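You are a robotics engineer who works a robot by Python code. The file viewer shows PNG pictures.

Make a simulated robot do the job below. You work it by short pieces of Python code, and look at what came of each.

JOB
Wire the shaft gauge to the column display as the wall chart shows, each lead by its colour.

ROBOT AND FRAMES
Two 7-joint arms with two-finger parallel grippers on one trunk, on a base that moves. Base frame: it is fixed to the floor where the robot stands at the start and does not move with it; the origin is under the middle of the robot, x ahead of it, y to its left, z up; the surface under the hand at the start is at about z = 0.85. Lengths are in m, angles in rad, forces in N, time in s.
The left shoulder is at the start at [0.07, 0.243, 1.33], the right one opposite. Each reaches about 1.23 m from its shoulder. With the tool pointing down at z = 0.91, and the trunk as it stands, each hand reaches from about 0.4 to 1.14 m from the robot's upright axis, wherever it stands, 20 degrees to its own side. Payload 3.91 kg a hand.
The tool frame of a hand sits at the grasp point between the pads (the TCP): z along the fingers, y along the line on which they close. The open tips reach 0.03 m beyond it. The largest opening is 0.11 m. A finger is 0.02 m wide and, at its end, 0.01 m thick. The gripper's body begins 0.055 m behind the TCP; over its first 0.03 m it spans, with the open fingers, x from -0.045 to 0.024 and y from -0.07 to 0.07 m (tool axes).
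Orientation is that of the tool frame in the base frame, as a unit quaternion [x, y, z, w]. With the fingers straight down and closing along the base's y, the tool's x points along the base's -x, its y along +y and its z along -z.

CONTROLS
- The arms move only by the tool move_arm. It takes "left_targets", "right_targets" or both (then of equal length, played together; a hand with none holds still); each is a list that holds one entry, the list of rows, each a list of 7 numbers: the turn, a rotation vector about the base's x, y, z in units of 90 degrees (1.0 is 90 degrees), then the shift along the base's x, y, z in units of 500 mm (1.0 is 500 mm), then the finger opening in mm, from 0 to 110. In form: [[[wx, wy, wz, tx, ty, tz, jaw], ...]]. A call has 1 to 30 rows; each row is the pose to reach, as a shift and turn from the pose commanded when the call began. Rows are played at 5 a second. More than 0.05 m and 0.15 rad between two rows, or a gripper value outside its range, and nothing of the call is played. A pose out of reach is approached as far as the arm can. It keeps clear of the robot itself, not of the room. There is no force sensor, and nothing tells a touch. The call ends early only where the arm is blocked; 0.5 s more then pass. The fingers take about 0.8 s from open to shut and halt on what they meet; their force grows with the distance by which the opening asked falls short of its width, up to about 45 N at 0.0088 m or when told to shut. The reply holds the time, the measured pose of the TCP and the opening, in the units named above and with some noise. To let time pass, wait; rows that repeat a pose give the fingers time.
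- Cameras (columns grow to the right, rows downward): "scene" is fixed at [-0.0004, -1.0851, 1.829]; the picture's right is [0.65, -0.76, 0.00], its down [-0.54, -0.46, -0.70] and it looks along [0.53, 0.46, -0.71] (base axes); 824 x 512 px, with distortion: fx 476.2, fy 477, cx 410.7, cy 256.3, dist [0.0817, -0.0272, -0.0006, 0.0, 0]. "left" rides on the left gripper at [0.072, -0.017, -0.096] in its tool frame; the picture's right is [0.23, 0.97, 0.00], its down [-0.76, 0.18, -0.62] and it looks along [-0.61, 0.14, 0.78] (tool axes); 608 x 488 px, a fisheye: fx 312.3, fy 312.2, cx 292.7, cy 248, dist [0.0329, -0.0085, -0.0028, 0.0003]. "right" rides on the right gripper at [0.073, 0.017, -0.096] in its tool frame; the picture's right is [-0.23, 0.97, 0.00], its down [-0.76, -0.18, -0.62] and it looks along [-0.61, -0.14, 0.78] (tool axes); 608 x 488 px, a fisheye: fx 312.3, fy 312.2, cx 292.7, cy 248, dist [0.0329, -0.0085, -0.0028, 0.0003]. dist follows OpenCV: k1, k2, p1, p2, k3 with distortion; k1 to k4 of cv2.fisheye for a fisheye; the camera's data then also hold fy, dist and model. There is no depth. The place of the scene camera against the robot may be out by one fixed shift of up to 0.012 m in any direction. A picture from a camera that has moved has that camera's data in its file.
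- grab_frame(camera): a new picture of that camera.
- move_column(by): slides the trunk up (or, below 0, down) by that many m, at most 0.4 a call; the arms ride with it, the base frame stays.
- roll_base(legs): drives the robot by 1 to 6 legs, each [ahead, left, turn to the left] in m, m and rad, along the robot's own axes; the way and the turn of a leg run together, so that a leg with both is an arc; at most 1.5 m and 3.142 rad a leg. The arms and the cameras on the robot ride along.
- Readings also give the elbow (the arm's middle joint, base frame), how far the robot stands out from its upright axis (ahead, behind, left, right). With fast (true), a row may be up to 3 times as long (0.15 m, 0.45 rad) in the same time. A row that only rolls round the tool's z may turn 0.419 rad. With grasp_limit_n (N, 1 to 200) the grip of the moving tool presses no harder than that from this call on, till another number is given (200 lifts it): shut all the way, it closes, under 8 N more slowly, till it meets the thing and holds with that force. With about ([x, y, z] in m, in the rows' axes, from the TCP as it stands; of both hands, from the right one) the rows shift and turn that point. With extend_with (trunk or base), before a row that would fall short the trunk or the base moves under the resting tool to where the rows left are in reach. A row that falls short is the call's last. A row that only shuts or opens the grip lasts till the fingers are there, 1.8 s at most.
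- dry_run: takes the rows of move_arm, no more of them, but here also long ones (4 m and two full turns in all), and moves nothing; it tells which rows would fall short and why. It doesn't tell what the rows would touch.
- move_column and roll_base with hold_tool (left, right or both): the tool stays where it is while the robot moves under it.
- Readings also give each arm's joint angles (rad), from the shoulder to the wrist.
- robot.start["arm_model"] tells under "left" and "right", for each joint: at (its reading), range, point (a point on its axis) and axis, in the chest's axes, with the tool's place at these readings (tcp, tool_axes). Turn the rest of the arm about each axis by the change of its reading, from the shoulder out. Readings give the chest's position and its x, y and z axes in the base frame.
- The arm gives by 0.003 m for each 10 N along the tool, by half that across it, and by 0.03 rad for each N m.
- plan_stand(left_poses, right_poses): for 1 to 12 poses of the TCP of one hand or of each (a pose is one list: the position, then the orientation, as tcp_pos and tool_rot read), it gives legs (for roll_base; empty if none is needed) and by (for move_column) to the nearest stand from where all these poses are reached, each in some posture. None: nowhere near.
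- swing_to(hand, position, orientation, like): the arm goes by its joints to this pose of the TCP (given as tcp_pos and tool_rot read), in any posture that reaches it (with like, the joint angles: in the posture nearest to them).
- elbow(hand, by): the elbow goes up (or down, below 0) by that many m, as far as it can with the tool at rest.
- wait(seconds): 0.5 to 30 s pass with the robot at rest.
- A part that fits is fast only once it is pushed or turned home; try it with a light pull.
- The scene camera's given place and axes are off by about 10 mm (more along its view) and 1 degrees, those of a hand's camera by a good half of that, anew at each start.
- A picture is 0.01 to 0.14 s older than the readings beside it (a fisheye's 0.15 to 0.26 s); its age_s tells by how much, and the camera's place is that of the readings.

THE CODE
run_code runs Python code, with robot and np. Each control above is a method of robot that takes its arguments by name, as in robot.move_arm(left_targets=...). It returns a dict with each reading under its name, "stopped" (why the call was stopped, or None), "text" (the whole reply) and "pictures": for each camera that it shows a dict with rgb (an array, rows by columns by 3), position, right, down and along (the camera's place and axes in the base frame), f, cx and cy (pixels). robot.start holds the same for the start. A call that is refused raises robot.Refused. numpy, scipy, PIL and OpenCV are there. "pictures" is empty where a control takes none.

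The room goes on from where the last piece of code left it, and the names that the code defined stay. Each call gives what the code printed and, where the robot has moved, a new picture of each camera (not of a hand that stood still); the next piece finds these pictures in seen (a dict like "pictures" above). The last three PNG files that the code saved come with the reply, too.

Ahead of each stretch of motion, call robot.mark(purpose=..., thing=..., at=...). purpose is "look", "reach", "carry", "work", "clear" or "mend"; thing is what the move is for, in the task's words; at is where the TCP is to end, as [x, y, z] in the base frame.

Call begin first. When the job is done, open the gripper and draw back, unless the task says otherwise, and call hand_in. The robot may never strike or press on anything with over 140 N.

Request:
begin()

```text
The code runs in /workdir/runs/start0.
clock: 0.0
left_tcp_pos: [0.7168, -0.1037, 1.333]
left_tool_rot: [0.0, 1.0, 0.001, 0.001]
left_gripper_width: 0.1099
left_joint angles: [1.655, 0.302, -1.293, 1.691, -1.457, 1.855, -1.726]
left_elbow: [0.5945, 0.3692, 1.3849]
right_tcp_pos: [0.5857, -0.6673, 1.3277]
right_tool_rot: [0.0, 1.0, 0.0, -0.001]
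right_gripper_width: 0.11
right_joint angles: [0.798, 1.487, -0.365, 1.857, 1.634, -1.998, 0.346]
right_elbow: [0.137, -0.7815, 1.3114]
trunk travel left (down, up): [-0.775, 0.165]
robot x, y, heading: [0.0012, -0.0003, -0.001]
stands out: [0.767, 0.27, 0.445, 0.866]
chest position: [0.0113, -0.0072, 1.3298]
chest axes: [[1.0, 0.0, -0.0085], [0.0, 1.0, 0.0047], [0.0085, -0.0047, 1.0]]
at 0 s; pictures: scene, right, left
```

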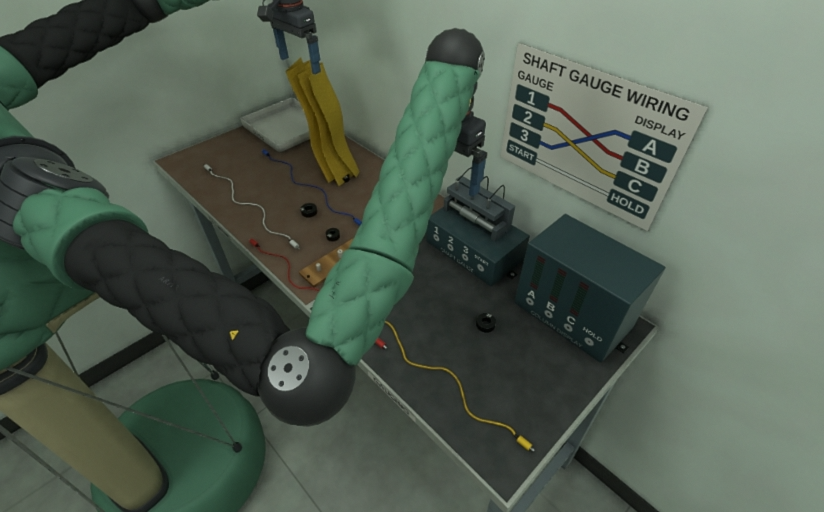

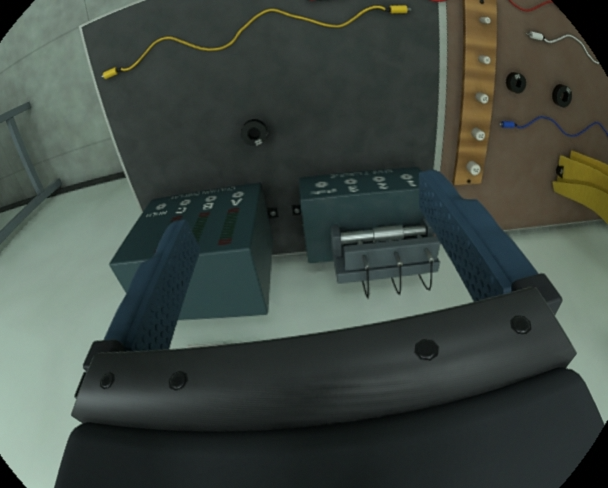

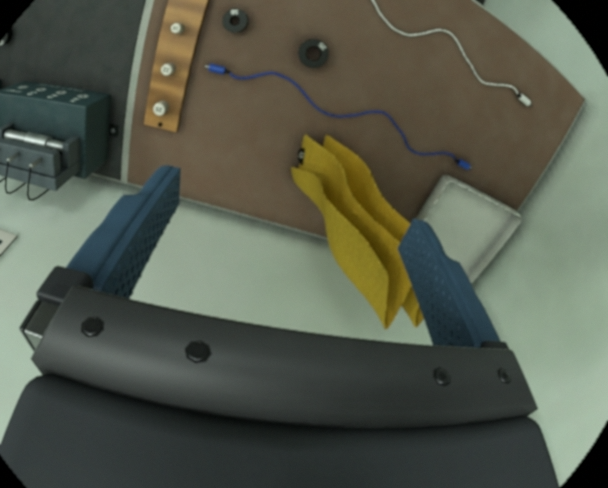

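```python
import cv2, json
from PIL import Image
from scipy.spatial.transform import Rotation as R
print(robot.start.keys())
P0=robot.start['pictures']
for k,v in P0.items():
    print(k,{a:(b if a!='rgb' else b.shape) for a,b in v.items()})
def crop(pic,x0,y0,x1,y1,s,name):
    im=Image.fromarray(pic['rgb'][y0:y1,x0:x1]).resize(((x1-x0)*s,(y1-y0)*s),Image.BICUBIC); im.save(name)
crop(P0['scene'],490,30,720,240,4,'a.png')
crop(P0['scene'],410,160,680,380,4,'b.png')
crop(P0['scene'],140,80,420,370,4,'c.png')
print(robot.start['arm_model'])
```

```text
dict_keys(['stopped', 'text', 'clock', 'left_tcp_pos', 'left_tool_rot', 'left_gripper_width', 'left_joint angles', 'left_elbow', 'right_tcp_pos', 'right_tool_rot', 'right_gripper_width', 'right_joint angles', 'right_elbow', 'trunk travel left (down, up)', 'robot x, y, heading', 'stands out', 'chest position', 'chest axes', 'pictures', 'arm_model'])
scene {'position': array([-4.0000e-04, -1.0851e+00,  1.8290e+00]), 'right': array([ 0.6523, -0.758 ,  0.    ]), 'down': array([-0.5382, -0.4631, -0.7042]), 'along': array([ 0.5338,  0.4593, -0.71  ]), 'f': 476.2, 'cx': 410.7, 'cy': 256.3, 'fy': 477.0, 'dist': array([ 0.0817, -0.0272, -0.0006,  0.    ,  0.    ]), 'model': 'radial', 'age_s': 0.022, 'rgb': (512, 824, 3)}
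right {'position': array([ 0.5146, -0.6514,  1.4226]), 'right': array([2.257e-01, 9.742e-01, 3.000e-04]), 'down': array([ 0.7636, -0.177 ,  0.621 ]), 'along': array([ 0.605 , -0.1399, -0.7838]), 'f': 312.3, 'cx': 292.7, 'cy': 248.0, 'fy': 312.2, 'dist': array([ 0.0329, -0.0085, -0.0028,  0.0003]), 'model': 'fisheye', 'age_s': 0.19, 'rgb': (488, 608, 3)}
left {'position': array([ 0.643 , -0.1207,  1.4268]), 'right': array([-0.228 ,  0.9737,  0.0016]), 'down': array([0.7622, 0.1775, 0.6225]), 'along': array([ 0.6059,  0.1432, -0.7825]), 'f': 312.3, 'cx': 292.7, 'cy': 248.0, 'fy': 312.2, 'dist': array([ 0.0329, -0.0085, -0.0028,  0.0003]), 'model': 'fisheye', 'age_s': 0.187, 'rgb': (488, 608, 3)}
{'left': {'at': [1.6544, 0.30264, -1.29399, 1.69175, -1.45805, 1.85494, -1.72596], 'range': [[-1.15192, 2.96706], [-0.40143, 2.56563], [-2.56563, 2.56563], [0.03491, 2.51327], [-2.86234, 2.86234], [-2.00713, 2.00713], [-3.00197, 3.00197]], 'point': [[0.0587, 0.1621, 0.0005], [0.0587, 0.2487, 0.0001], [0.213, 0.2971, 0.0141], [0.5824, 0.376, 0.0581], [0.6416, 0.2318, 0.109], [0.6904, -0.0894, 0.2075], [0.6912, -0.0898, 0.1525]], 'axis': [[0.0, -1.0, 0.0047], [-0.092, 0.0047, 0.9957], [-0.9505, -0.2984, -0.0864], [0.1696, -0.2654, -0.9491], [-0.1437, 0.9461, -0.2902], [0.9879, 0.1545, 0.0147], [-0.0162, 0.008, 0.9998]], 'slides': [False, False, False, False, False, False, False], 'tcp': [0.6934, -0.0909, 0.0175], 'tool_axes': [[-0.9999, 0.0, -0.0162], [0.0001, 1.0, -0.008], [0.0162, -0.008, -0.9998]]}, 'right': {'at': [0.79796, 1.48685, -0.36547, 1.85755, 1.63363, -1.9991, 0.34627], 'range': [[-1.15192, 2.96706], [-0.40143, 2.56563], [-2.56563, 2.56563], [0.03491, 2.51327], [-2.86234, 2.86234], [-2.00713, 2.00713], [-3.00197, 3.00197]], 'point': [[0.0587, -0.1496, 0.002], [0.0587, -0.2363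, 0.0024], [0.0685, -0.398, -0.0063], [0.1249, -0.7741, -0.0106], [0.2723, -0.7594, 0.0599], [0.5606, -0.6533, 0.2042], [0.5614, -0.6538, 0.1492]], 'axis': [[0.0, -1.0, 0.0047], [-0.6921, -0.0033, -0.7218], [0.0605, -0.9967, -0.0534], [-0.4245, -0.074, 0.9024], [0.8494, 0.3125, 0.4252], [0.3395, -0.9405, 0.013], [0.0146, -0.0085, -0.9999]], 'slides': [False, False, False, False, False, False, False], 'tcp': [0.5634, -0.6549, 0.0143], 'tool_axes': [[-0.9999, -0.0003, -0.0146], [-0.0001, 1.0, -0.0085], [0.0146, -0.0085, -0.9999]]}}
at 0 s; pictures: a.png, b.png, c.png
```

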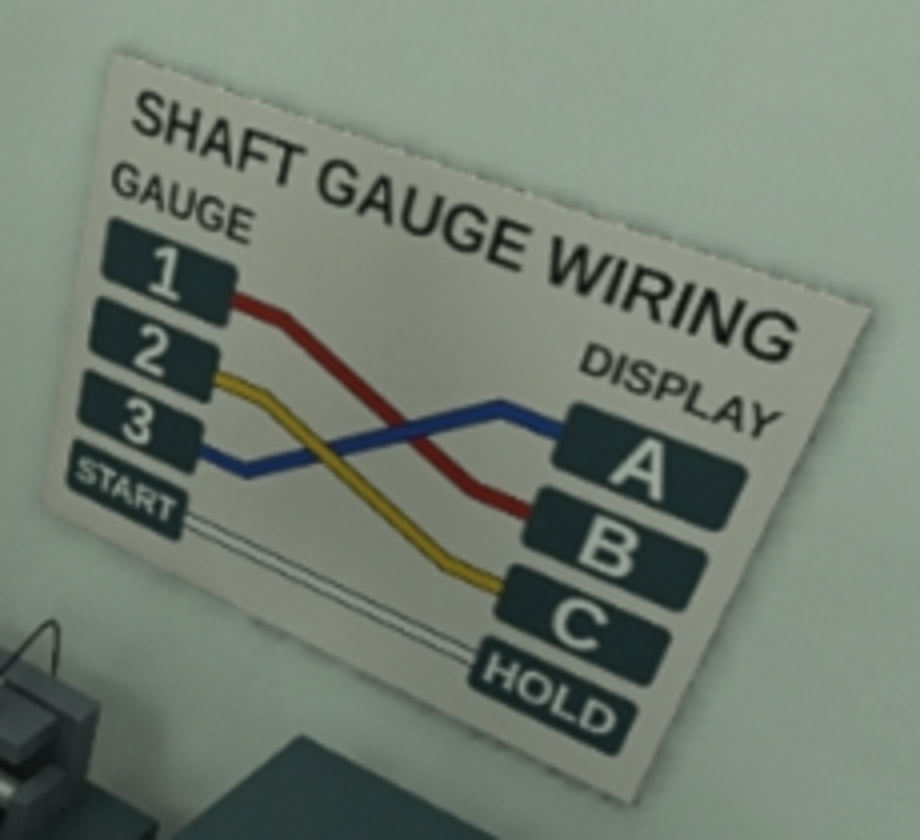

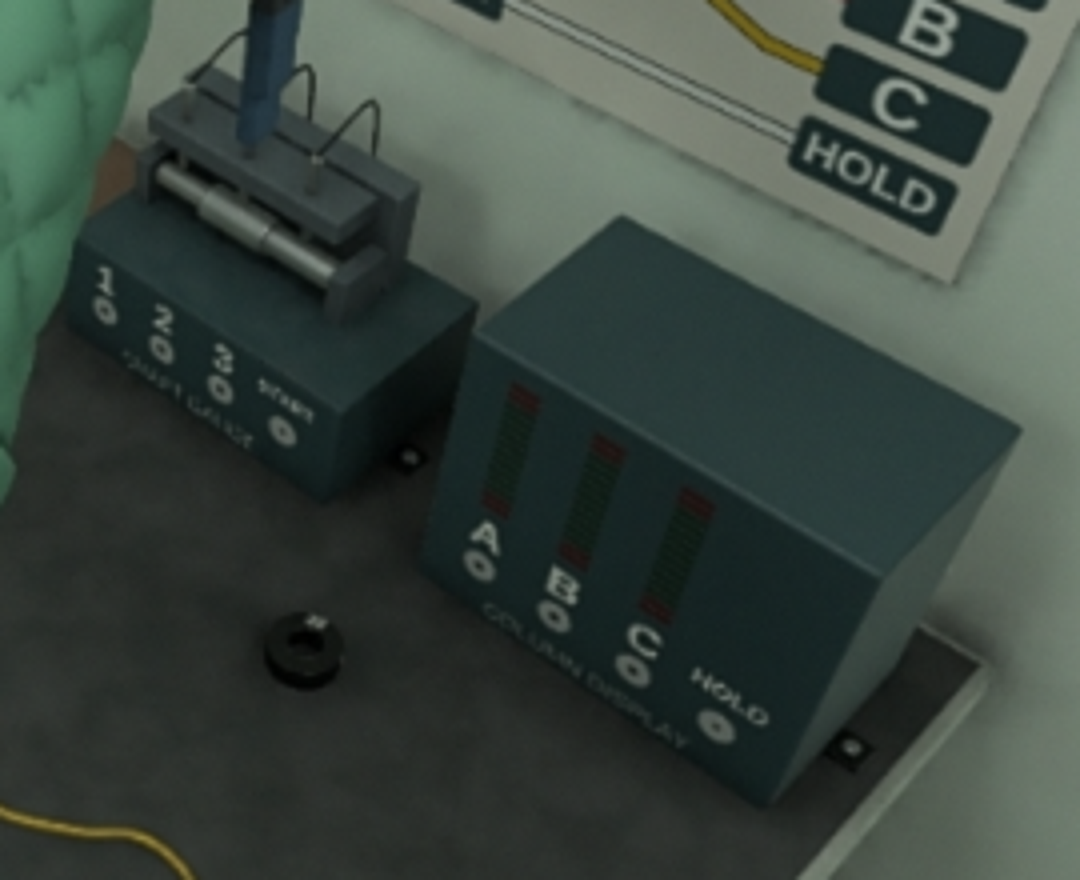

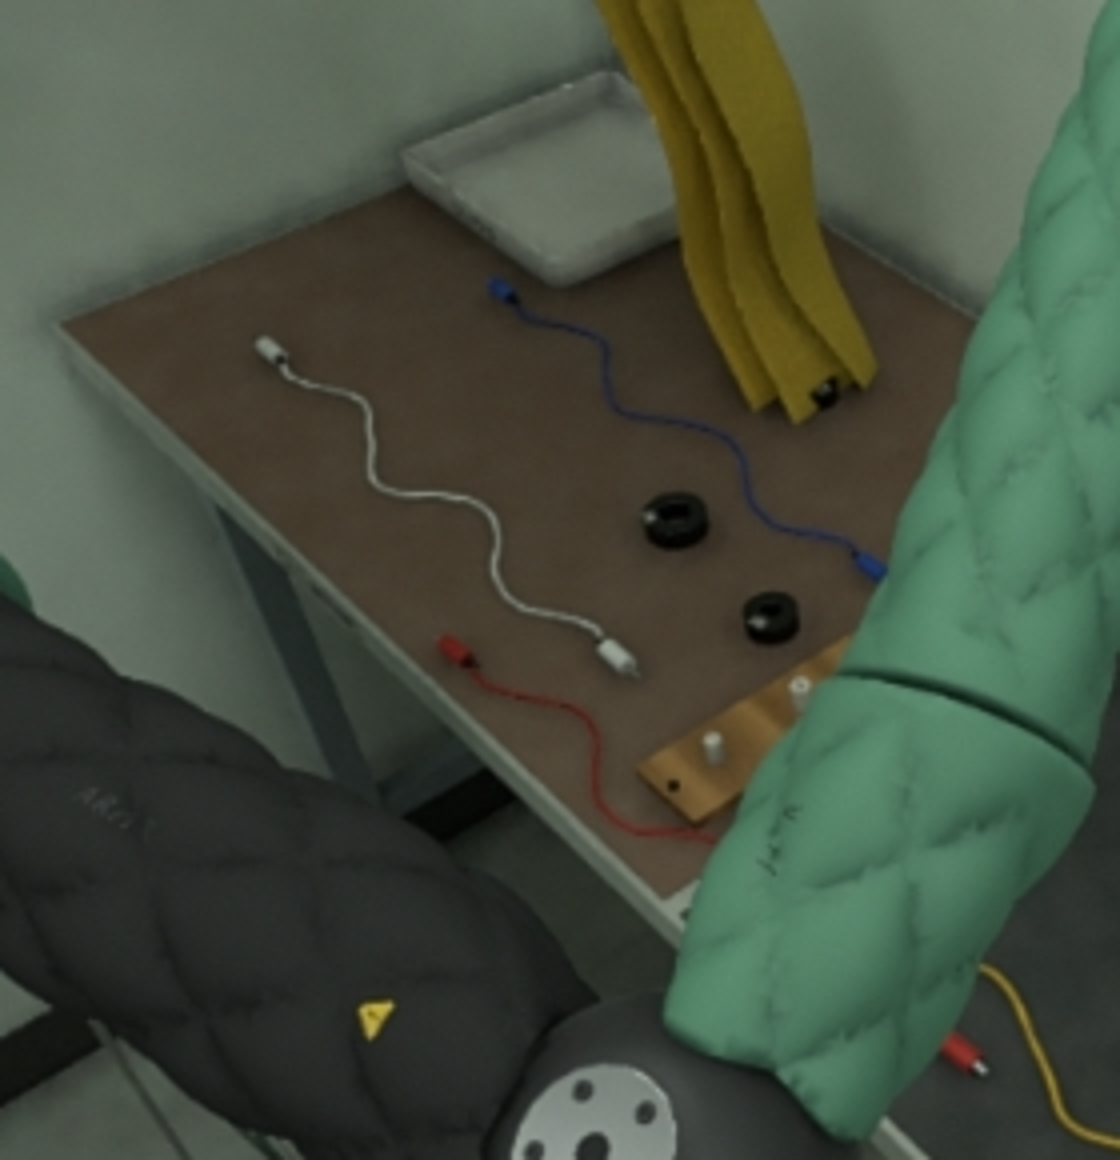

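```python
def ray(pic,u,v):
    K=np.array([[pic['f'],0,pic['cx']],[0,pic['fy'],pic['cy']],[0,0,1.]])
    p=np.array([[[u,v]]],float)
    if pic['model']=='fisheye':
        n=cv2.fisheye.undistortPoints(p,K,np.array(pic['dist'],float).reshape(4,1))[0,0]
    else:
        n=cv2.undistortPoints(p,K,np.array(pic['dist'],float))[0,0]
    d=n[0]*pic['right']+n[1]*pic['down']+pic['along']
    return np.array(pic['position']),d/np.linalg.norm(d)
def proj(pic,X):
    X=np.atleast_2d(np.array(X,float))
    M=np.array([pic['right'],pic['down'],pic['along']])
    c=(X-pic['position'])@M.T
    K=np.array([[pic['f'],0,pic['cx']],[0,pic['fy'],pic['cy']],[0,0,1.]])
    if pic['model']=='fisheye':
        r=np.hypot(c[:,0],c[:,1]); th=np.arctan2(r,c[:,2]); k=pic['dist']
        td=th*(1+k[0]*th**2+k[1]*th**4+k[2]*th**6+k[3]*th**8)
        s=td/np.maximum(r,1e-9)
        o=np.stack([pic['f']*c[:,0]*s+pic['cx'],pic['fy']*c[:,1]*s+pic['cy']],1)
    else:
        o=cv2.projectPoints(c.reshape(-1,1,3),np.zeros(3),np.zeros(3),K,np.array(pic['dist'],float))[0][:,0]
    return o
def onz(pic,u,v,z):
    o,d=ray(pic,u,v); return o+d*(z-o[2])/d[2]
def onx(pic,u,v,x):
    o,d=ray(pic,u,v); return o+d*(x-o[0])/d[0]
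def tri(obs):
    A=np.zeros((3,3));b=np.zeros(3);rs=[]
    for pic,u,v in obs:
        o,d=ray(pic,u,v);M=np.eye(3)-np.outer(d,d);A+=M;b+=M@o;rs.append((o,M))
    X=np.linalg.solve(A,b)
    return X,[round(float(np.linalg.norm(M@(X-o))),4) for o,M in rs]
from PIL import ImageDraw
def crop(pic,x0,y0,x1,y1,s,name,pts=None,gain=1.0,grid=True):
    a=np.clip(pic['rgb'].astype(float)*gain,0,255).astype(np.uint8)
    im=Image.fromarray(a[y0:y1,x0:x1]).resize(((x1-x0)*s,(y1-y0)*s),Image.BICUBIC)
    d=ImageDraw.Draw(im)
    if grid:
        st=10 if s>=6 else (20 if s>=3 else 50)
        for x in range((x0//st+1)*st,x1,st):
            X=(x-x0+.5)*s; d.line([X,0,X,8],fill=(255,255,0)); d.text((X+2,8),str(x),fill=(255,255,0))
        for y in range((y0//st+1)*st,y1,st):
            Y=(y-y0+.5)*s; d.line([0,Y,8,Y],fill=(255,255,0)); d.text((10,Y-5),str(y),fill=(255,255,0))
    if pts is not None:
        for u,v in pts:
            X=(u-x0+.5)*s;Y=(v-y0+.5)*s
            d.line([X-5,Y,X+5,Y],fill=(255,0,255));d.line([X,Y-5,X,Y+5],fill=(255,0,255))
    im.save(name)
np.set_printoptions(precision=4,suppress=True,linewidth=160)
crop(P0['right'],130,155,300,255,7,'a.png',gain=1.5)
crop(P0['right'],285,150,455,250,7,'b.png',gain=1.5)
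crop(P0['right'],330,0,608,200,4,'c.png',gain=1.3)
```

```text
at 0 s; pictures: a.png, b.png, c.png
```

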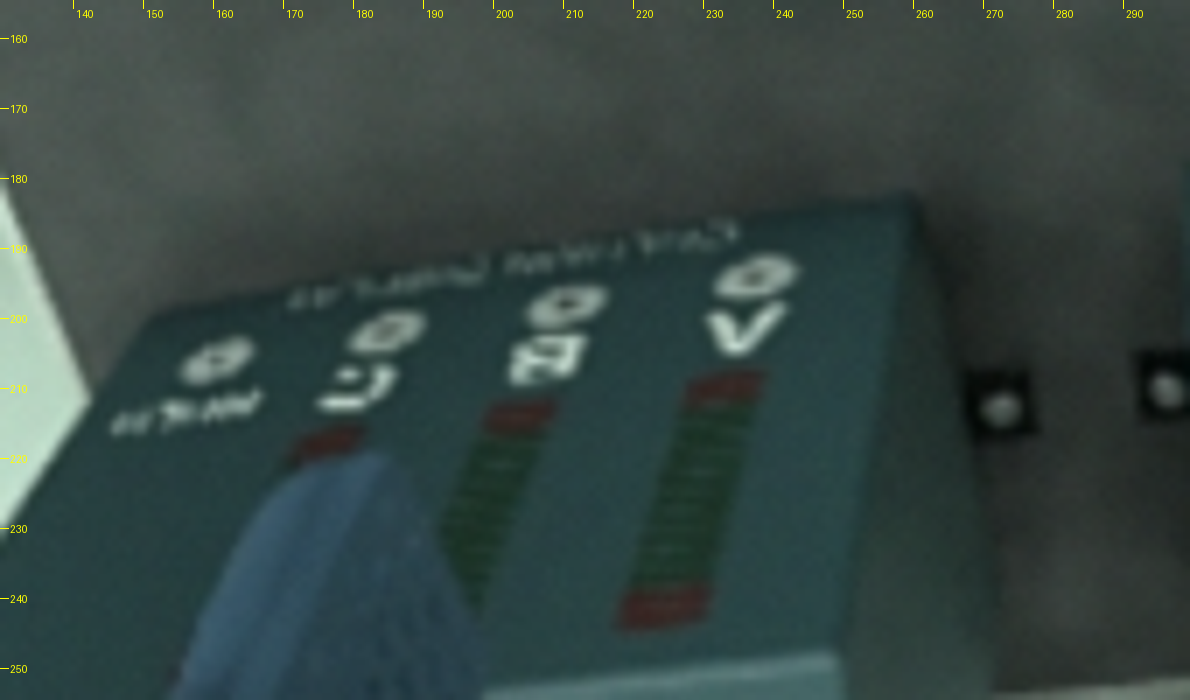

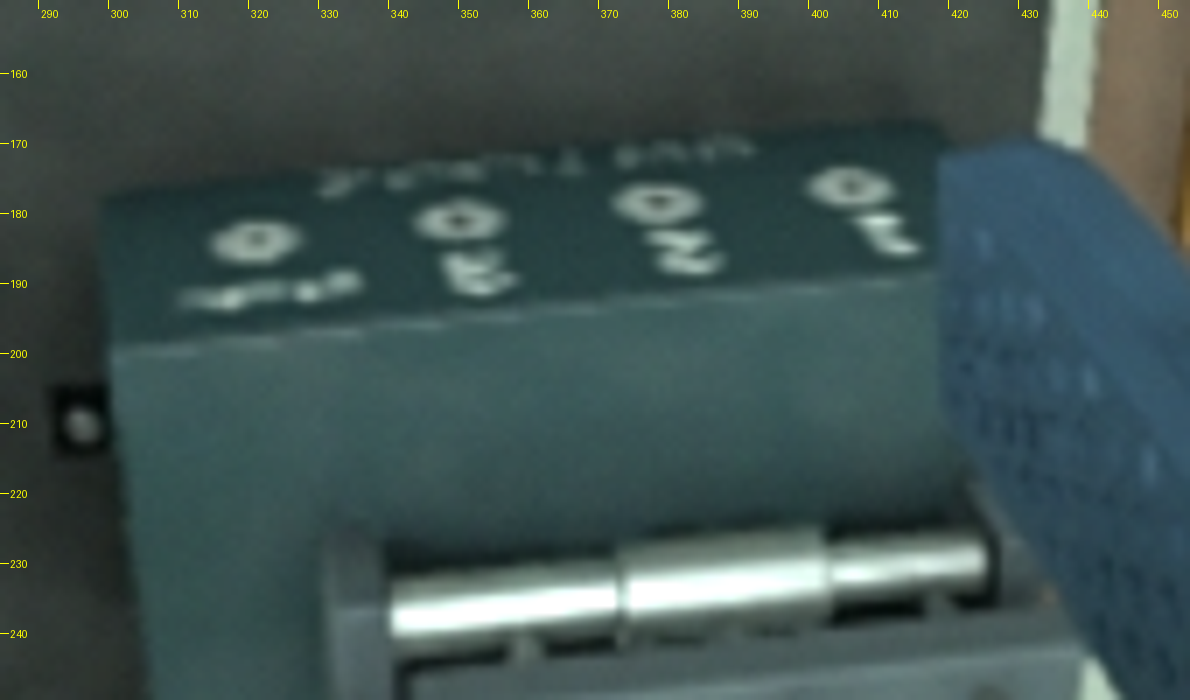

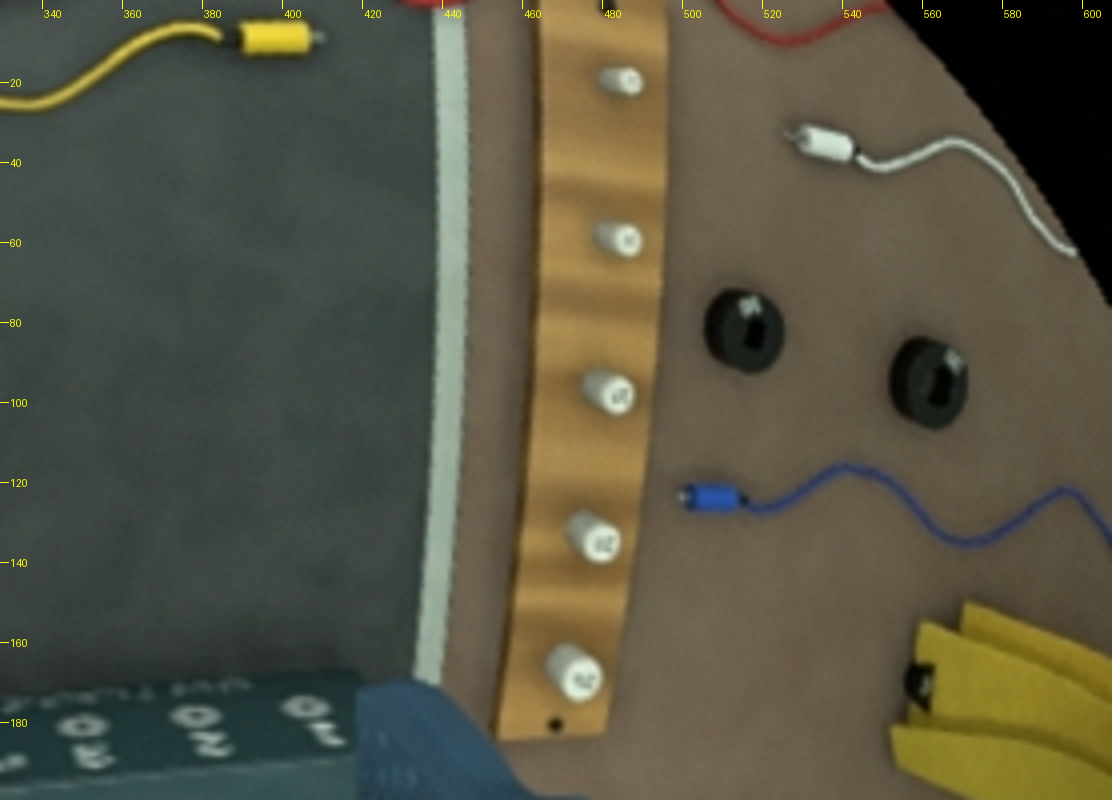

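```python
S,Rr,L=P0['scene'],P0['right'],P0['left']
def c2(x,y,x0,y0,s): return (x0+x/s-.5,y0+y/s-.5)
sock_s={'1':(105,310),'2':(161,350),'3':(220,389),'START':(282,431),'A':(479,566),'B':(554,617),'C':(632,670),'HOLD':(716,726)}
sock_s={k:c2(*v,410,160,4) for k,v in sock_s.items()}
sock_r={'1':c2(851,187,285,150,7),'2':c2(658,203,285,150,7),'3':c2(460,220,285,150,7),'START':c2(256,241,285,150,7),
 'A':c2(756,277,130,155,7),'B':c2(566,305,130,155,7),'C':c2(386,333,130,155,7),'HOLD':c2(217,360,130,155,7)}
for k in sock_s: print(k,*tri([(S,*sock_s[k]),(Rr,*sock_r[k])]))
print('ring',tri([(S,485.5,321),(Rr,255,131)]))
print('white plug',tri([(S,*c2(616,657,140,80,4)),(Rr,*c2(826,143,330,0,4))]))
print('yellow plug',tri([(S,525,443),(Rr,109,74)]))
print('white far',tri([(S,*c2(268,350,140,80,4)),(L,525,100)]))
print('blue far',tri([(S,*c2(501,291,140,80,4)),(L,463,164)]))
print('blue near',tri([(Rr,*c2(715,497,330,0,4)),(L,216,69)]))
print('yel thing base',tri([(S,*c2(824,392,140,80,4)),(L,301,157),(Rr,*c2(920,686,330,0,4))]))
crop(L,180,0,608,340,3,'a.png',gain=1.3)
crop(S,230,0,400,200,6,'b.png',gain=1.3)
crop(S,360,300,560,480,6,'c.png',gain=1.3)
```

```text
1 [ 0.7849 -0.5023  0.9221] [0.0005, 0.0005]
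2 [ 0.7826 -0.5535  0.9174] [0.0005, 0.0005]
3 [ 0.7781 -0.606   0.9171] [0.0002, 0.0002]
START [ 0.7743 -0.659   0.9155] [0.0005, 0.0005]
A [ 0.7616 -0.8146  0.9114] [0.001, 0.001]
B [ 0.7569 -0.8687  0.9109] [0.001, 0.001]
C [ 0.7515 -0.9223  0.9114] [0.0009, 0.0009]
HOLD [ 0.7464 -0.9762  0.9115] [0.0013, 0.0013]
ring (array([ 0.6628, -0.7555,  0.8777]), [0.0022, 0.0022])
white plug (array([ 0.5423, -0.1699,  0.8607]), [0.0035, 0.0035])
yellow plug (array([ 0.4692, -0.986 ,  0.8697]), [0.0001, 0.0001])
white far (array([0.5951, 0.3567, 0.8623]), [0.0014, 0.0014])
blue far (array([0.7786, 0.276 , 0.8667]), [0.0009, 0.0009])
blue near (array([ 0.7297, -0.2396,  0.8532]), [0.0035, 0.0035])
yel thing base (array([ 0.8632, -0.0535,  0.8604]), [0.0069, 0.003, 0.0071])
at 0 s; pictures: a.png, b.png, c.png
```

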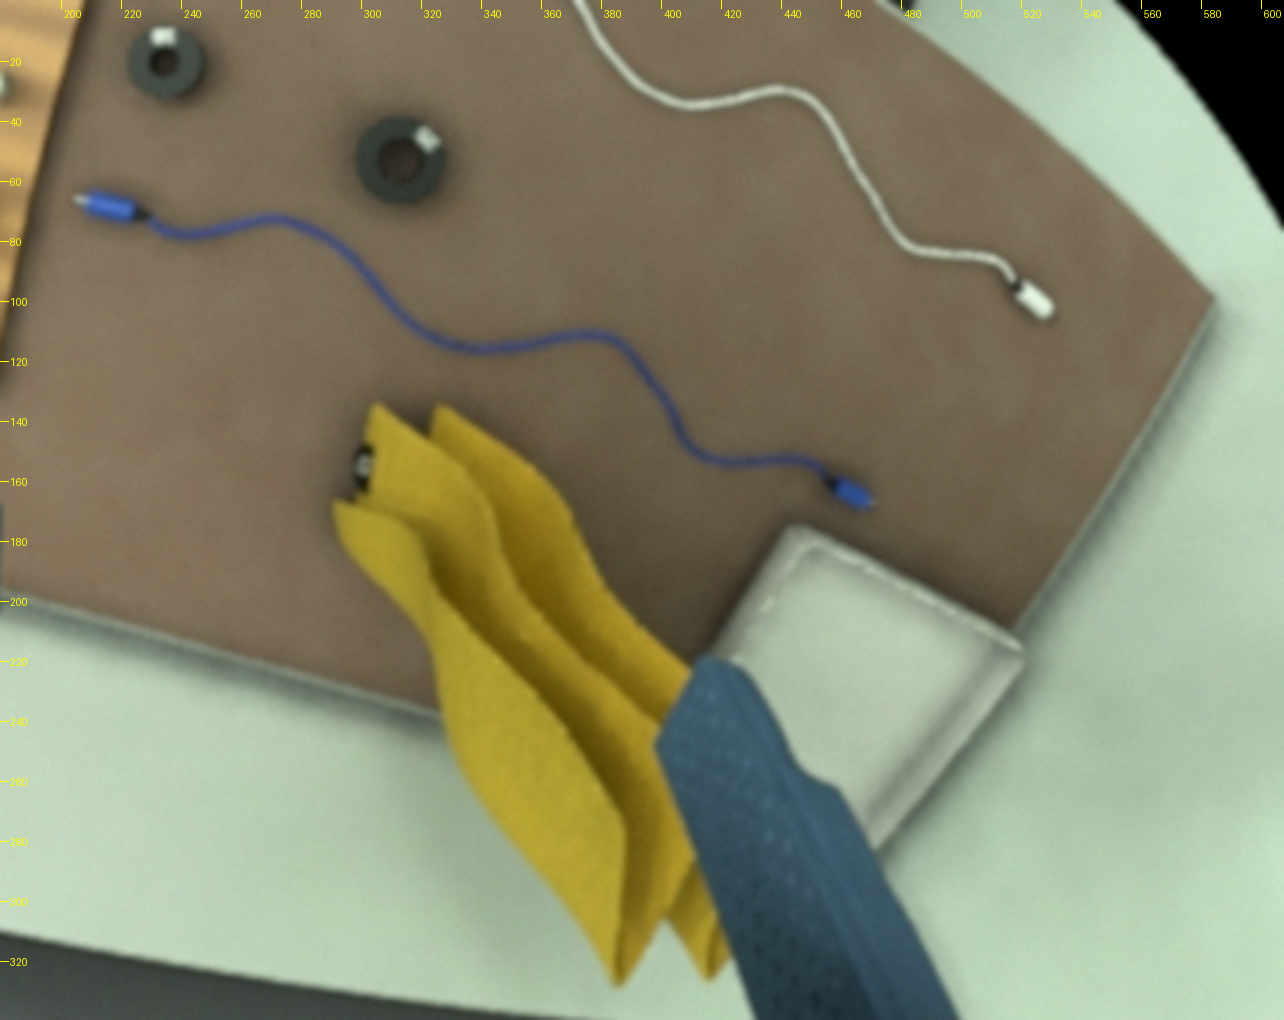

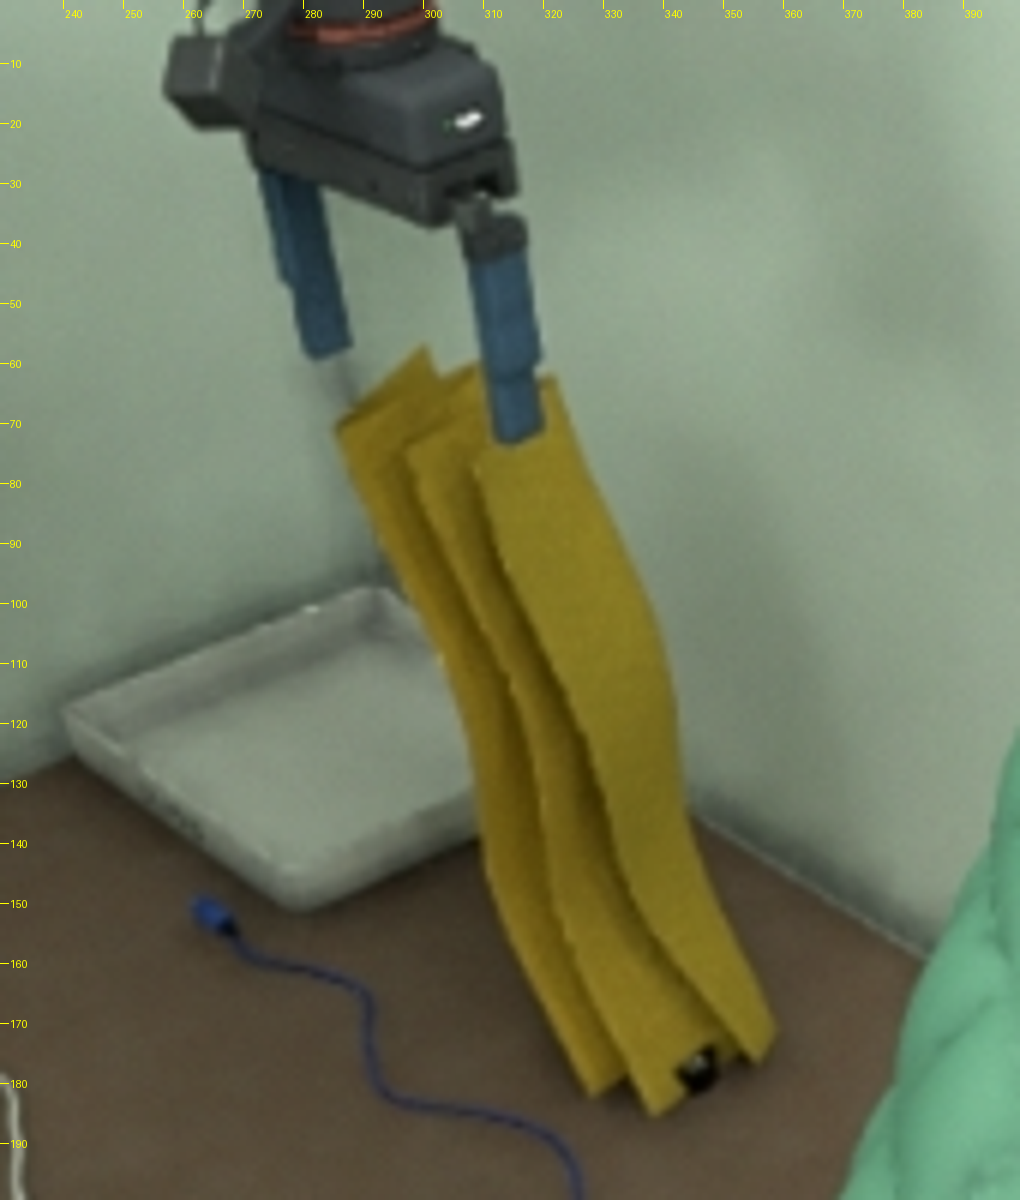

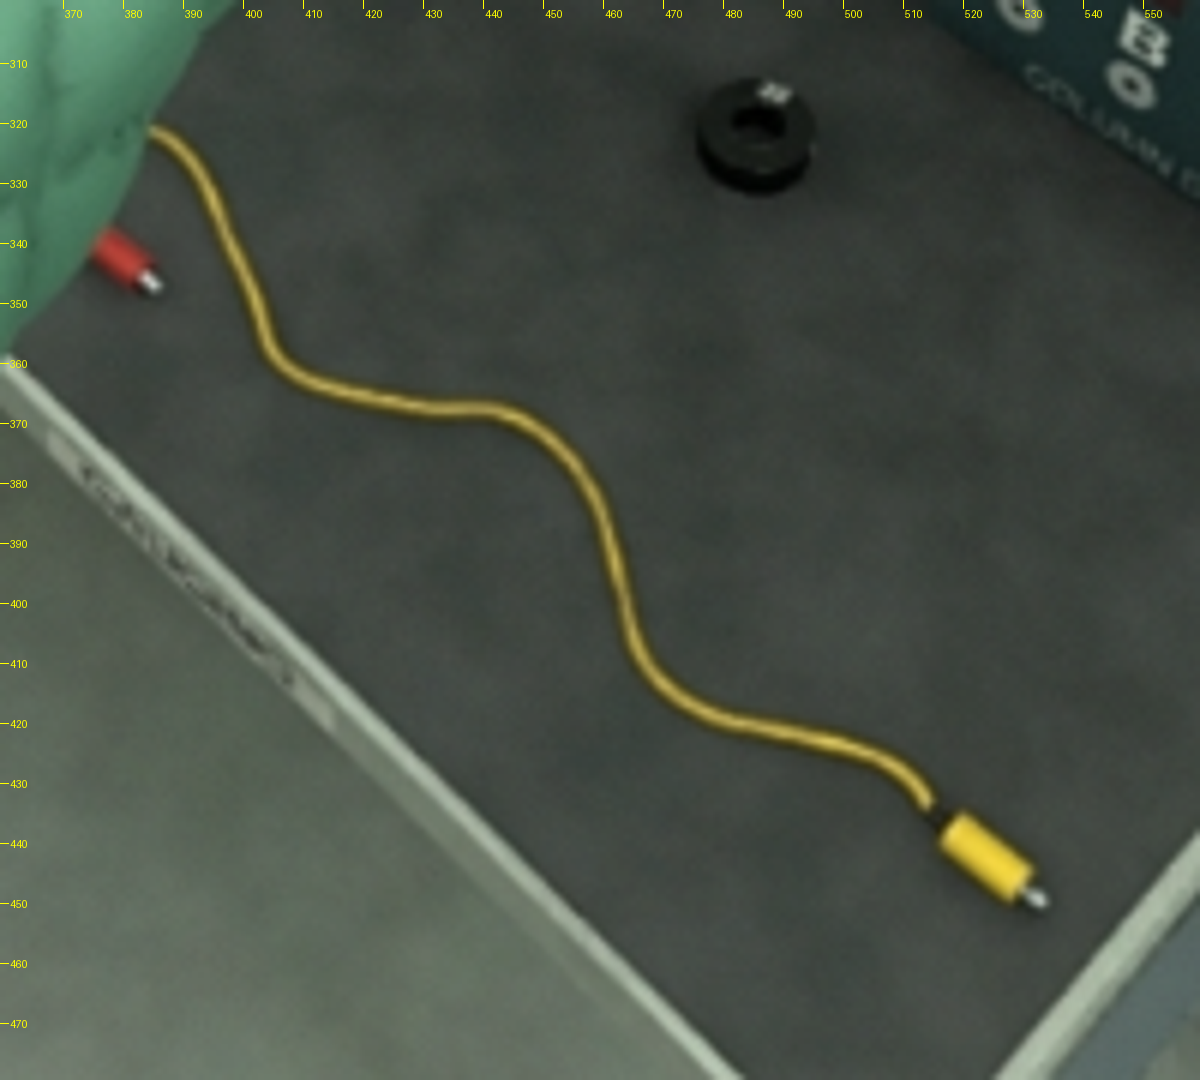

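```python
def ortho(pic,xr,yr,z,res,name=None,gain=1.3,step=0.1):
    # picture: up = +x, right = -y
    xs=np.arange(xr[1],xr[0],-res); ys=np.arange(yr[1],yr[0],-res)
    Xg,Yg=np.meshgrid(xs,ys,indexing='ij')
    P=np.stack([Xg.ravel(),Yg.ravel(),np.full(Xg.size,z)],1)
    uv=proj(pic,P).astype(np.float32).reshape(Xg.shape+(2,))
    im=cv2.remap(pic['rgb'],uv[...,0],uv[...,1],cv2.INTER_CUBIC)
    im=Image.fromarray(np.clip(im*float(gain),0,255).astype(np.uint8)); d=ImageDraw.Draw(im)
    for x in np.arange(np.ceil(xr[0]/step)*step,xr[1],step):
        r=(xr[1]-x)/res; d.text((2,r-5),'%.2f'%x,fill=(255,255,0))
        for y in np.arange(np.ceil(yr[0]/step)*step,yr[1],step):
            c=(yr[1]-y)/res; d.line([c-2,r,c+2,r],fill=(0,255,255)); d.line([c,r-2,c,r+2],fill=(0,255,255))
    for y in np.arange(np.ceil(yr[0]/step)*step,yr[1],step):
        d.text(((yr[1]-y)/res-10,2),'%.2f'%y,fill=(255,255,0))
    if name: im.save(name)
    return im
ortho(S,(0.3,1.1),(-1.15,0.55),0.858,0.0012,'a.png')
ortho(Rr,(0.3,1.1),(-1.15,0.55),0.858,0.0012,'b.png')
ortho(L,(0.3,1.1),(-1.15,0.55),0.858,0.0012,'c.png')
print('top yellow',tri([(S,*c2(477,462,230,0,6)),(L,*c2(622,825,180,0,3))]),tri([(S,*c2(555,378,230,0,6)),(L,*c2(617,988,180,0,3))]))
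print('display top corners',tri([(S,*c2(478,335,410,160,4)),(Rr,*c2(835,655,130,155,7))]))
print('display bottom corners',tri([(S,*c2(420,565,410,160,4)),(Rr,*c2(918,197,130,155,7))]),tri([(S,*c2(765,808,410,160,4)),(Rr,*c2(155,315,130,155,7))]))
print('gauge corners',tri([(S,*c2(338,413,410,160,4)),(Rr,*c2(112,352,285,150,7))]),tri([(S,*c2(325,502,410,160,4)),(Rr,*c2(102,197,285,150,7))]))
```

```text
top yellow (array([0.8326, 0.0226, 1.2005]), [0.0021, 0.0021]) (array([0.9195, 0.0621, 1.2009]), [0.0019, 0.0019])
display top corners (array([ 0.7702, -0.7751,  1.0763]), [0.0019, 0.0019])
display bottom corners (array([ 0.7671, -0.7745,  0.8747]), [0.002, 0.002]) (array([ 0.7462, -1.0169,  0.8687]), [0.0021, 0.0021])
gauge corners (array([ 0.7732, -0.6976,  0.9598]), [0.0, 0.0]) (array([ 0.7727, -0.6988,  0.8754]), [0.0012, 0.0012])
at 0 s; pictures: a.png, b.png, c.png
```

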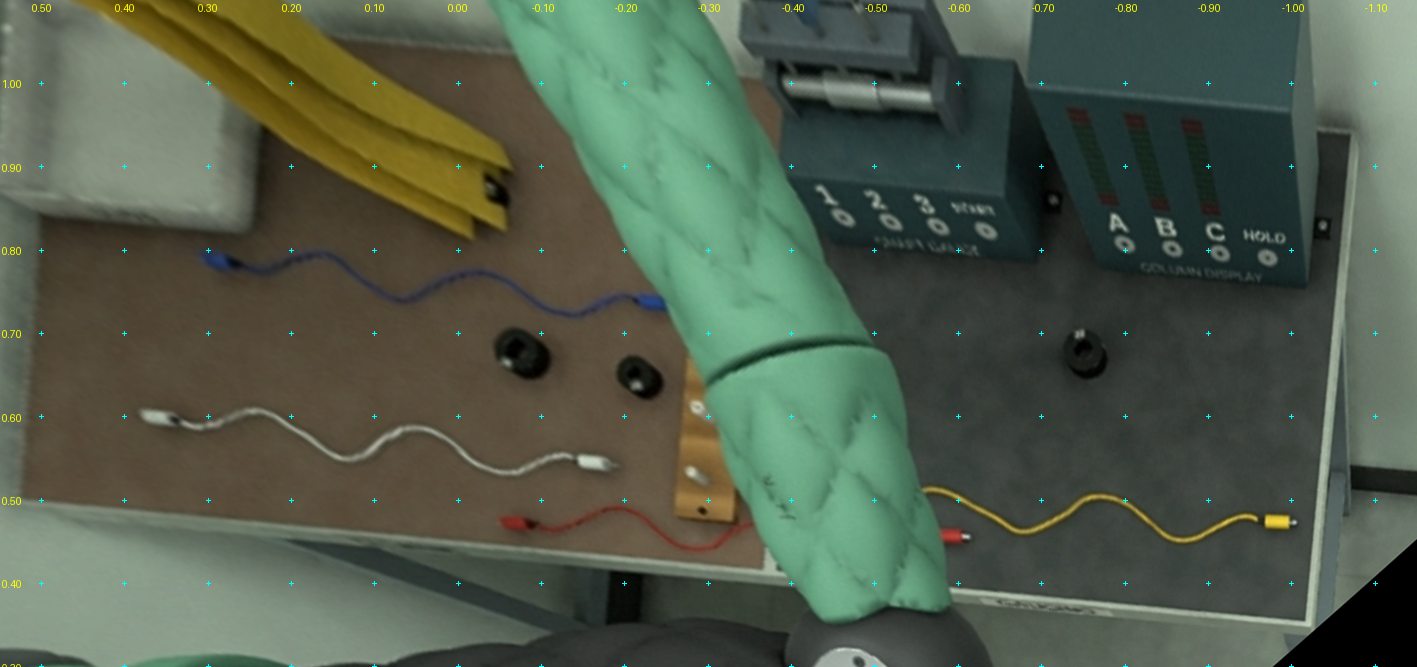

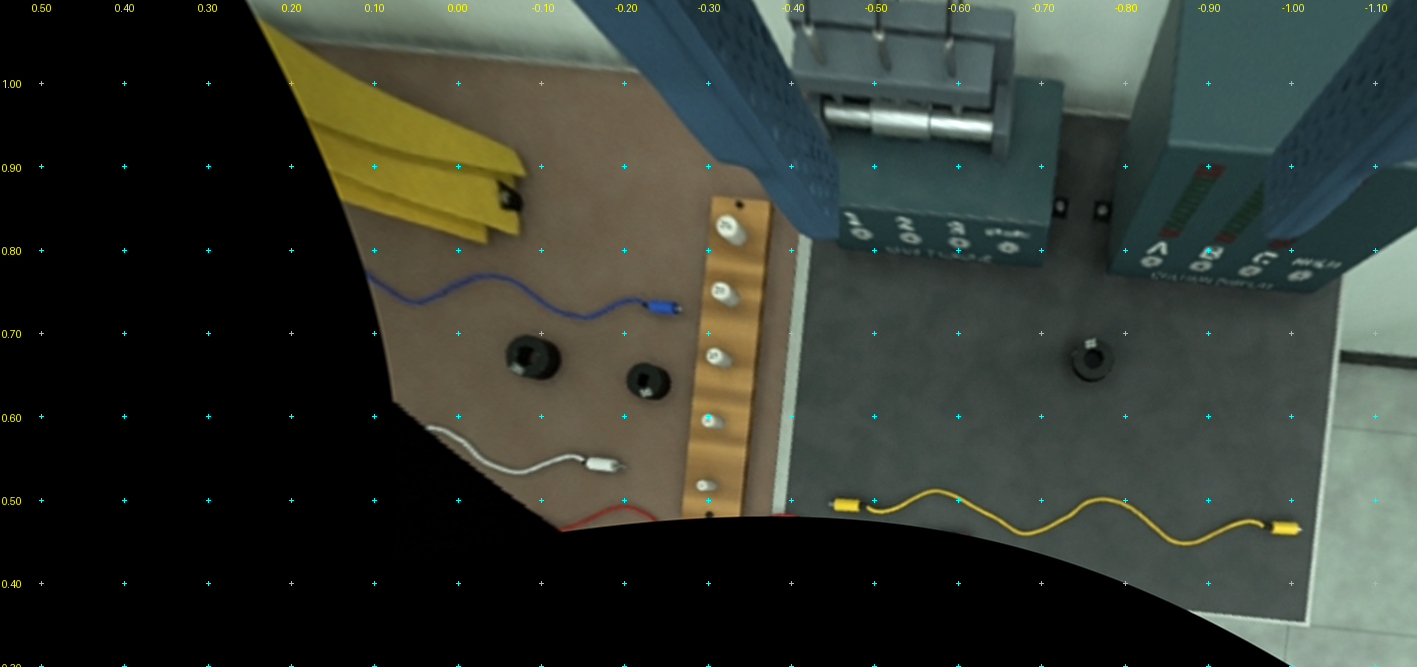

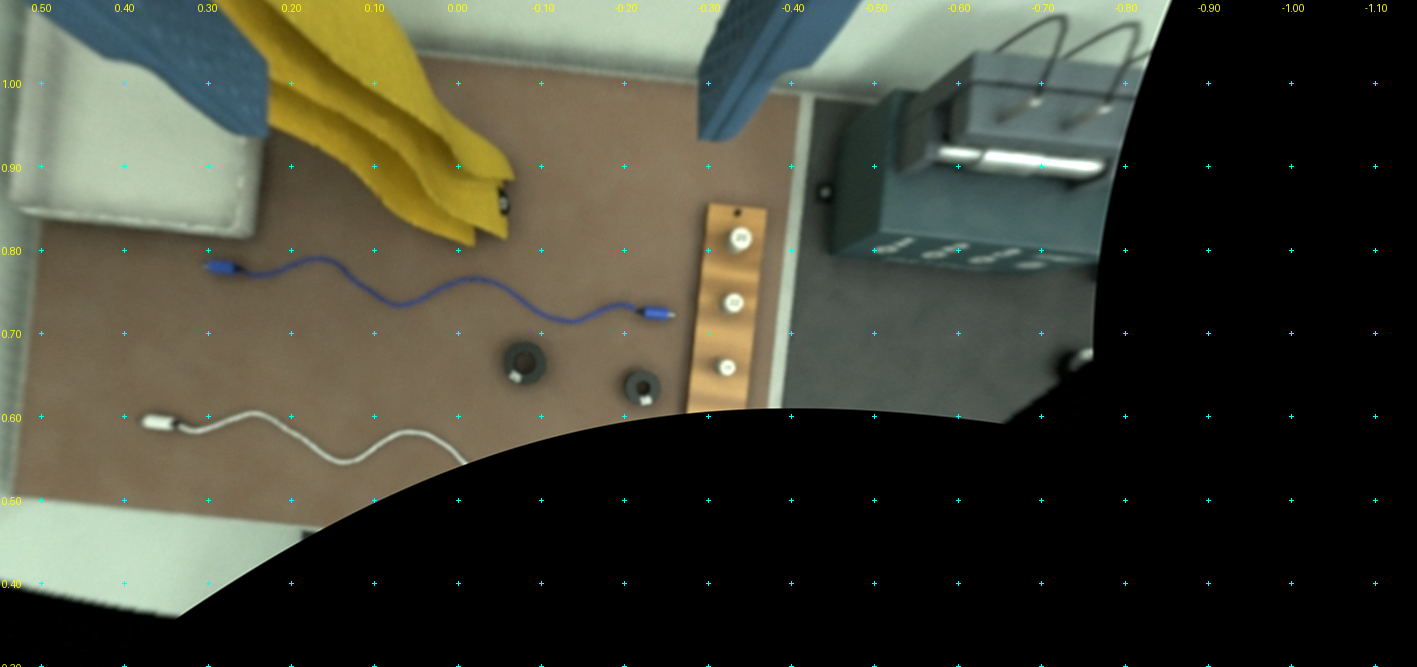

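```python
import time
from scipy.optimize import least_squares
AM=robot.start['arm_model']
def toolR(psi,tau):
    psi=np.radians(psi);tau=np.radians(tau)
    f=np.array([np.cos(psi),np.sin(psi),0]);l=np.array([-np.sin(psi),np.cos(psi),0]);up=np.array([0,0,1.])
    z=np.sin(tau)*f-np.cos(tau)*up
    return np.stack([np.cross(l,z),l,z],1)
def fk(h,q,chest_p,chest_R):
    m=AM[h];Rm=np.eye(3);t=np.zeros(3);pts=[]
    for i in range(7):
        p=np.array(m['point'][i]);a=np.array(m['axis'][i]);a/=np.linalg.norm(a)
        pts.append(Rm@p+t)
        Ri=R.from_rotvec(a*(q[i]-m['at'][i])).as_matrix()
        t=Rm@(p-Ri@p)+t;Rm=Rm@Ri
    tcp=Rm@np.array(m['tcp'])+t;Rt=Rm@np.array(m['tool_axes']).T
    return chest_p+chest_R@tcp,chest_R@Rt,np.array([chest_p+chest_R@p for p in pts])
st=robot.start
cp=np.array(st['chest position']);cR=np.array(st['chest axes']).T
for h in ('left','right'): print(fk(h,st[h+'_joint angles'],cp,cR)[0],st[h+'_tcp_pos'])
def ik(h,p,Rt,q0,cp,cR,w=0.01):
    rg=np.array(AM[h]['range'])
    def res(q):
        a,b,_=fk(h,q,cp,cR)
        return np.r_[a-p,0.3*R.from_matrix(b@Rt.T).as_rotvec(),w*(q-q0)]
    s=least_squares(res,np.clip(q0,rg[:,0]+.051,rg[:,1]-.051),bounds=(rg[:,0]+.05,rg[:,1]-.05))
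    return s.x,np.linalg.norm(s.fun[:6])
plugs0={'yellow':((0.495,-0.467,88),(0.467,-0.995,-93)),'red':((0.472,-0.07,85),(0.457,-0.6,-95)),'white':((0.595,0.36,85),(0.543,-0.17,-95)),'blue':((0.78,0.285,85),(0.728,-0.24,-95))}
socks0={k:tri([(S,*sock_s[k]),(Rr,*sock_r[k])])[0] for k in sock_s}
wiring={'yellow':('2','C'),'red':('1','B'),'white':('START','HOLD'),'blue':('3','A')}
for bx,by in [(-0.03,-0.38)]:
    cp2=np.array([bx+0.011,by-0.007,1.33]);cR2=R.from_euler('z',-5,degrees=True).as_matrix()
    for i,h in enumerate(('left','right')):
        q0=np.array(st[h+'_joint angles'])
        for c in plugs0:
            x,y,ps=plugs0[c][i];Rt=toolR(ps,30);p=np.array([x,y,0.86])-0.022*Rt[:,2]
            q,e=ik(h,p,Rt,q0,cp2,cR2);print(h,c,q.round(2),round(e,4),fk(h,q,cp2,cR2)[2][3].round(2))
            Rt=toolR(-5,30);p=socks0[wiring[c][i]]-[0.015,0,0]-0.022*Rt[:,2]
            q,e=ik(h,p,Rt,q,cp2,cR2);print('    sock',q.round(2),round(e,4),fk(h,q,cp2,cR2)[2][3].round(2))
def pose(p,Rt): return list(map(float,p))+list(map(float,R.from_matrix(Rt).as_quat()))
lp=[];rp=[]
for c in plugs0:
    for i,l in enumerate((lp,rp)):
        x,y,ps=plugs0[c][i];Rt=toolR(ps,30);l.append(pose(np.array([x,y,0.86])-0.022*Rt[:,2],Rt))
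        Rt=toolR(-5,30);l.append(pose(socks0[wiring[c][i]]-[0.015,0,0]-0.022*Rt[:,2],Rt))
print(robot.plan_stand(left_poses=lp,right_poses=rp)['text'])
print(onz(Rr,10,112,0),onz(Rr,55,187,0))
g=robot.grab_frame(camera='left');print(g.keys());print(g['text'])
```

```text
[ 0.7047 -0.0986  1.3419] [0.7168, -0.1037, 1.333]
[ 0.575  -0.6623  1.3365] [0.5857, -0.6673, 1.3277]
left yellow [ 1.18  0.26 -1.75  1.89 -1.92  1.96  0.18] 0.0008 [ 0.56 -0.08  1.12]
    sock [ 1.54  0.25 -1.99  1.66 -2.21  1.15 -1.47] 0.0008 [ 0.6  -0.09  1.3 ]
left red [ 1.01  1.08 -1.64  2.3  -2.29  1.85 -0.28] 0.0008 [0.34 0.29 1.18]
    sock [ 1.36  0.4  -1.75  1.73 -2.34  1.29 -1.63] 0.0007 [ 0.58 -0.01  1.22]
left white [ 1.18  1.5  -1.72  1.76 -2.24  1.27 -1.06] 0.0008 [0.17 0.38 1.29]
    sock [ 1.36  0.11 -1.76  1.5  -2.3   1.31 -1.58] 0.0005 [ 0.59 -0.17  1.21]
left blue [ 1.2   1.17 -1.61  1.44 -2.18  1.37 -1.12] 0.0005 [0.33 0.32 1.24]
    sock [ 1.34  0.21 -1.73  1.59 -2.33  1.32 -1.61] 0.0002 [ 0.59 -0.11  1.21]
right yellow [ 0.06  1.13 -0.41  2.06  0.59 -1.8   2.11] 0.0009 [ 0.03 -1.11  1.09]
    sock [ 0.5   0.98 -0.6   1.77  0.81 -1.19  0.54] 0.0009 [ 0.16 -1.08  1.07]
right red [ 0.98  0.74 -1.56  2.17  0.93 -1.96  2.95] 0.03 [ 0.34 -0.99  1.1 ]
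    sock [ 1.25  1.11 -1.63  1.81  0.91 -0.92  0.95] 0.0013 [ 0.24 -1.12  1.25]
right white [ 1.08 -0.14 -1.62  1.38  1.09 -1.96  2.95] 0.0649 [ 0.5  -0.56  1.09]
    sock [ 1.28  1.21 -1.67  1.72  1.04 -0.8   0.75] 0.0016 [ 0.19 -1.14  1.27]
right blue [ 1.13 -0.11 -1.53  1.13  0.98 -1.96  2.8 ] 0.0014 [ 0.51 -0.58  1.11]
    sock [ 1.32  1.04 -1.72  1.84  0.87 -0.95  1.06] 0.0011 [ 0.27 -1.1   1.26]
legs: [[0.075, -0.225, 0.0]]
by: 0.0
[ 0.278  -2.2587  0.    ] [ 0.8284 -2.2008  0.    ]
dict_keys(['stopped', 'text', 'taken', 'pictures'])
taken
at 0 s; pictures: scene
```

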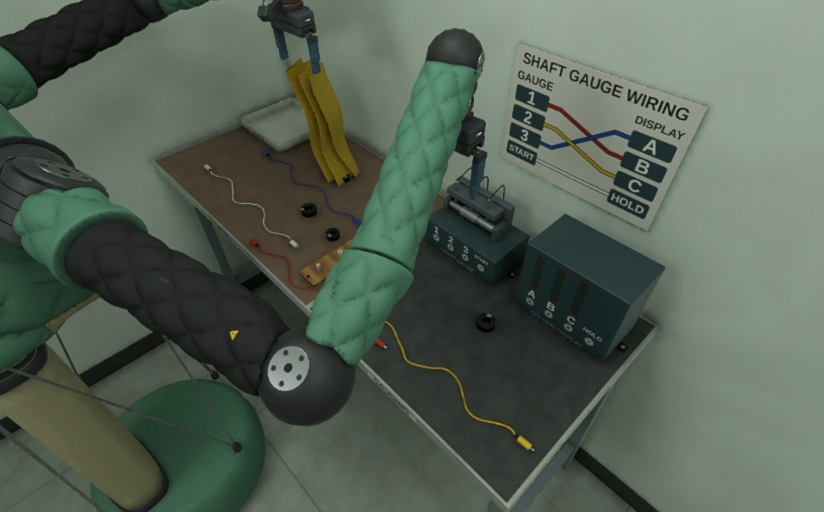

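```python
def cur(rd,h): return np.array(rd[h+'_tcp_pos']),R.from_quat(rd[h+'_tool_rot']).as_matrix()
def row(p0,R0,p,Rt,jaw):
    return list(map(float,R.from_matrix(Rt@R0.T).as_rotvec()/(np.pi/2)))+list(map(float,(p-p0)/0.5))+[float(jaw)]
def to_robot(p,Rt,b):
    Rz=R.from_euler('z',b[2],degrees=True).as_matrix()
    return Rz.T@(p-np.array([b[0],b[1],b[3]])),Rz.T@Rt
def seq(c,i,tau=30):
    x,y,ps=plugs0[c][i];Rt=toolR(ps,tau);p=np.array([x,y,0.86])-0.022*Rt[:,2]
    Rs=toolR(-5,tau);s=socks0[wiring[c][i]]-[0.015,0,0]-0.022*Rs[:,2]
    return [(p+[0,0,0.1],Rt),(p,Rt),(p+[0,0,0.2],Rt),(s+[-0.08,0,0.15],Rs),(s+[-0.04,0,0],Rs),(s,Rs),(s+[-0.08,0,0.12],Rs)]
def dry(b,cs,tau=30,hands=('left','right')):
    kw={}
    for i,h in enumerate(('left','right')):
        if h not in hands: continue
        p0,R0=cur(st,h)
        kw[h+'_targets']=[[row(p0,R0,*to_robot(p,Rt,b),40) for c in cs for p,Rt in seq(c,i,tau)]]
    try: return robot.dry_run(**kw)['text']
    except robot.Refused as e: return 'REF '+str(e)
for c in plugs0: print(c,dry((-0.03,-0.38,-5,0),[c]),'\n')
```

```text
yellow every row is in reach 

red right hand would fall short: row 1, 2, 3 (row 1: joint 6, 7 at its end (1 is at the shoulder); short by 0.036 m and 0.105 rad; another posture of the arm reaches the last pose; with extend_with the robot looks for a place from which the rows are in reach) 

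white right hand would fall short: row 1, 2, 3, 4 (row 1: the arm would meet the robot's body; short by 0.075 m and 0.122 rad; another posture of the arm reaches the last pose; with extend_with the robot looks for a place from which the rows are in reach) 

blue every row is in reach
at 0 s; pictures: scene
```

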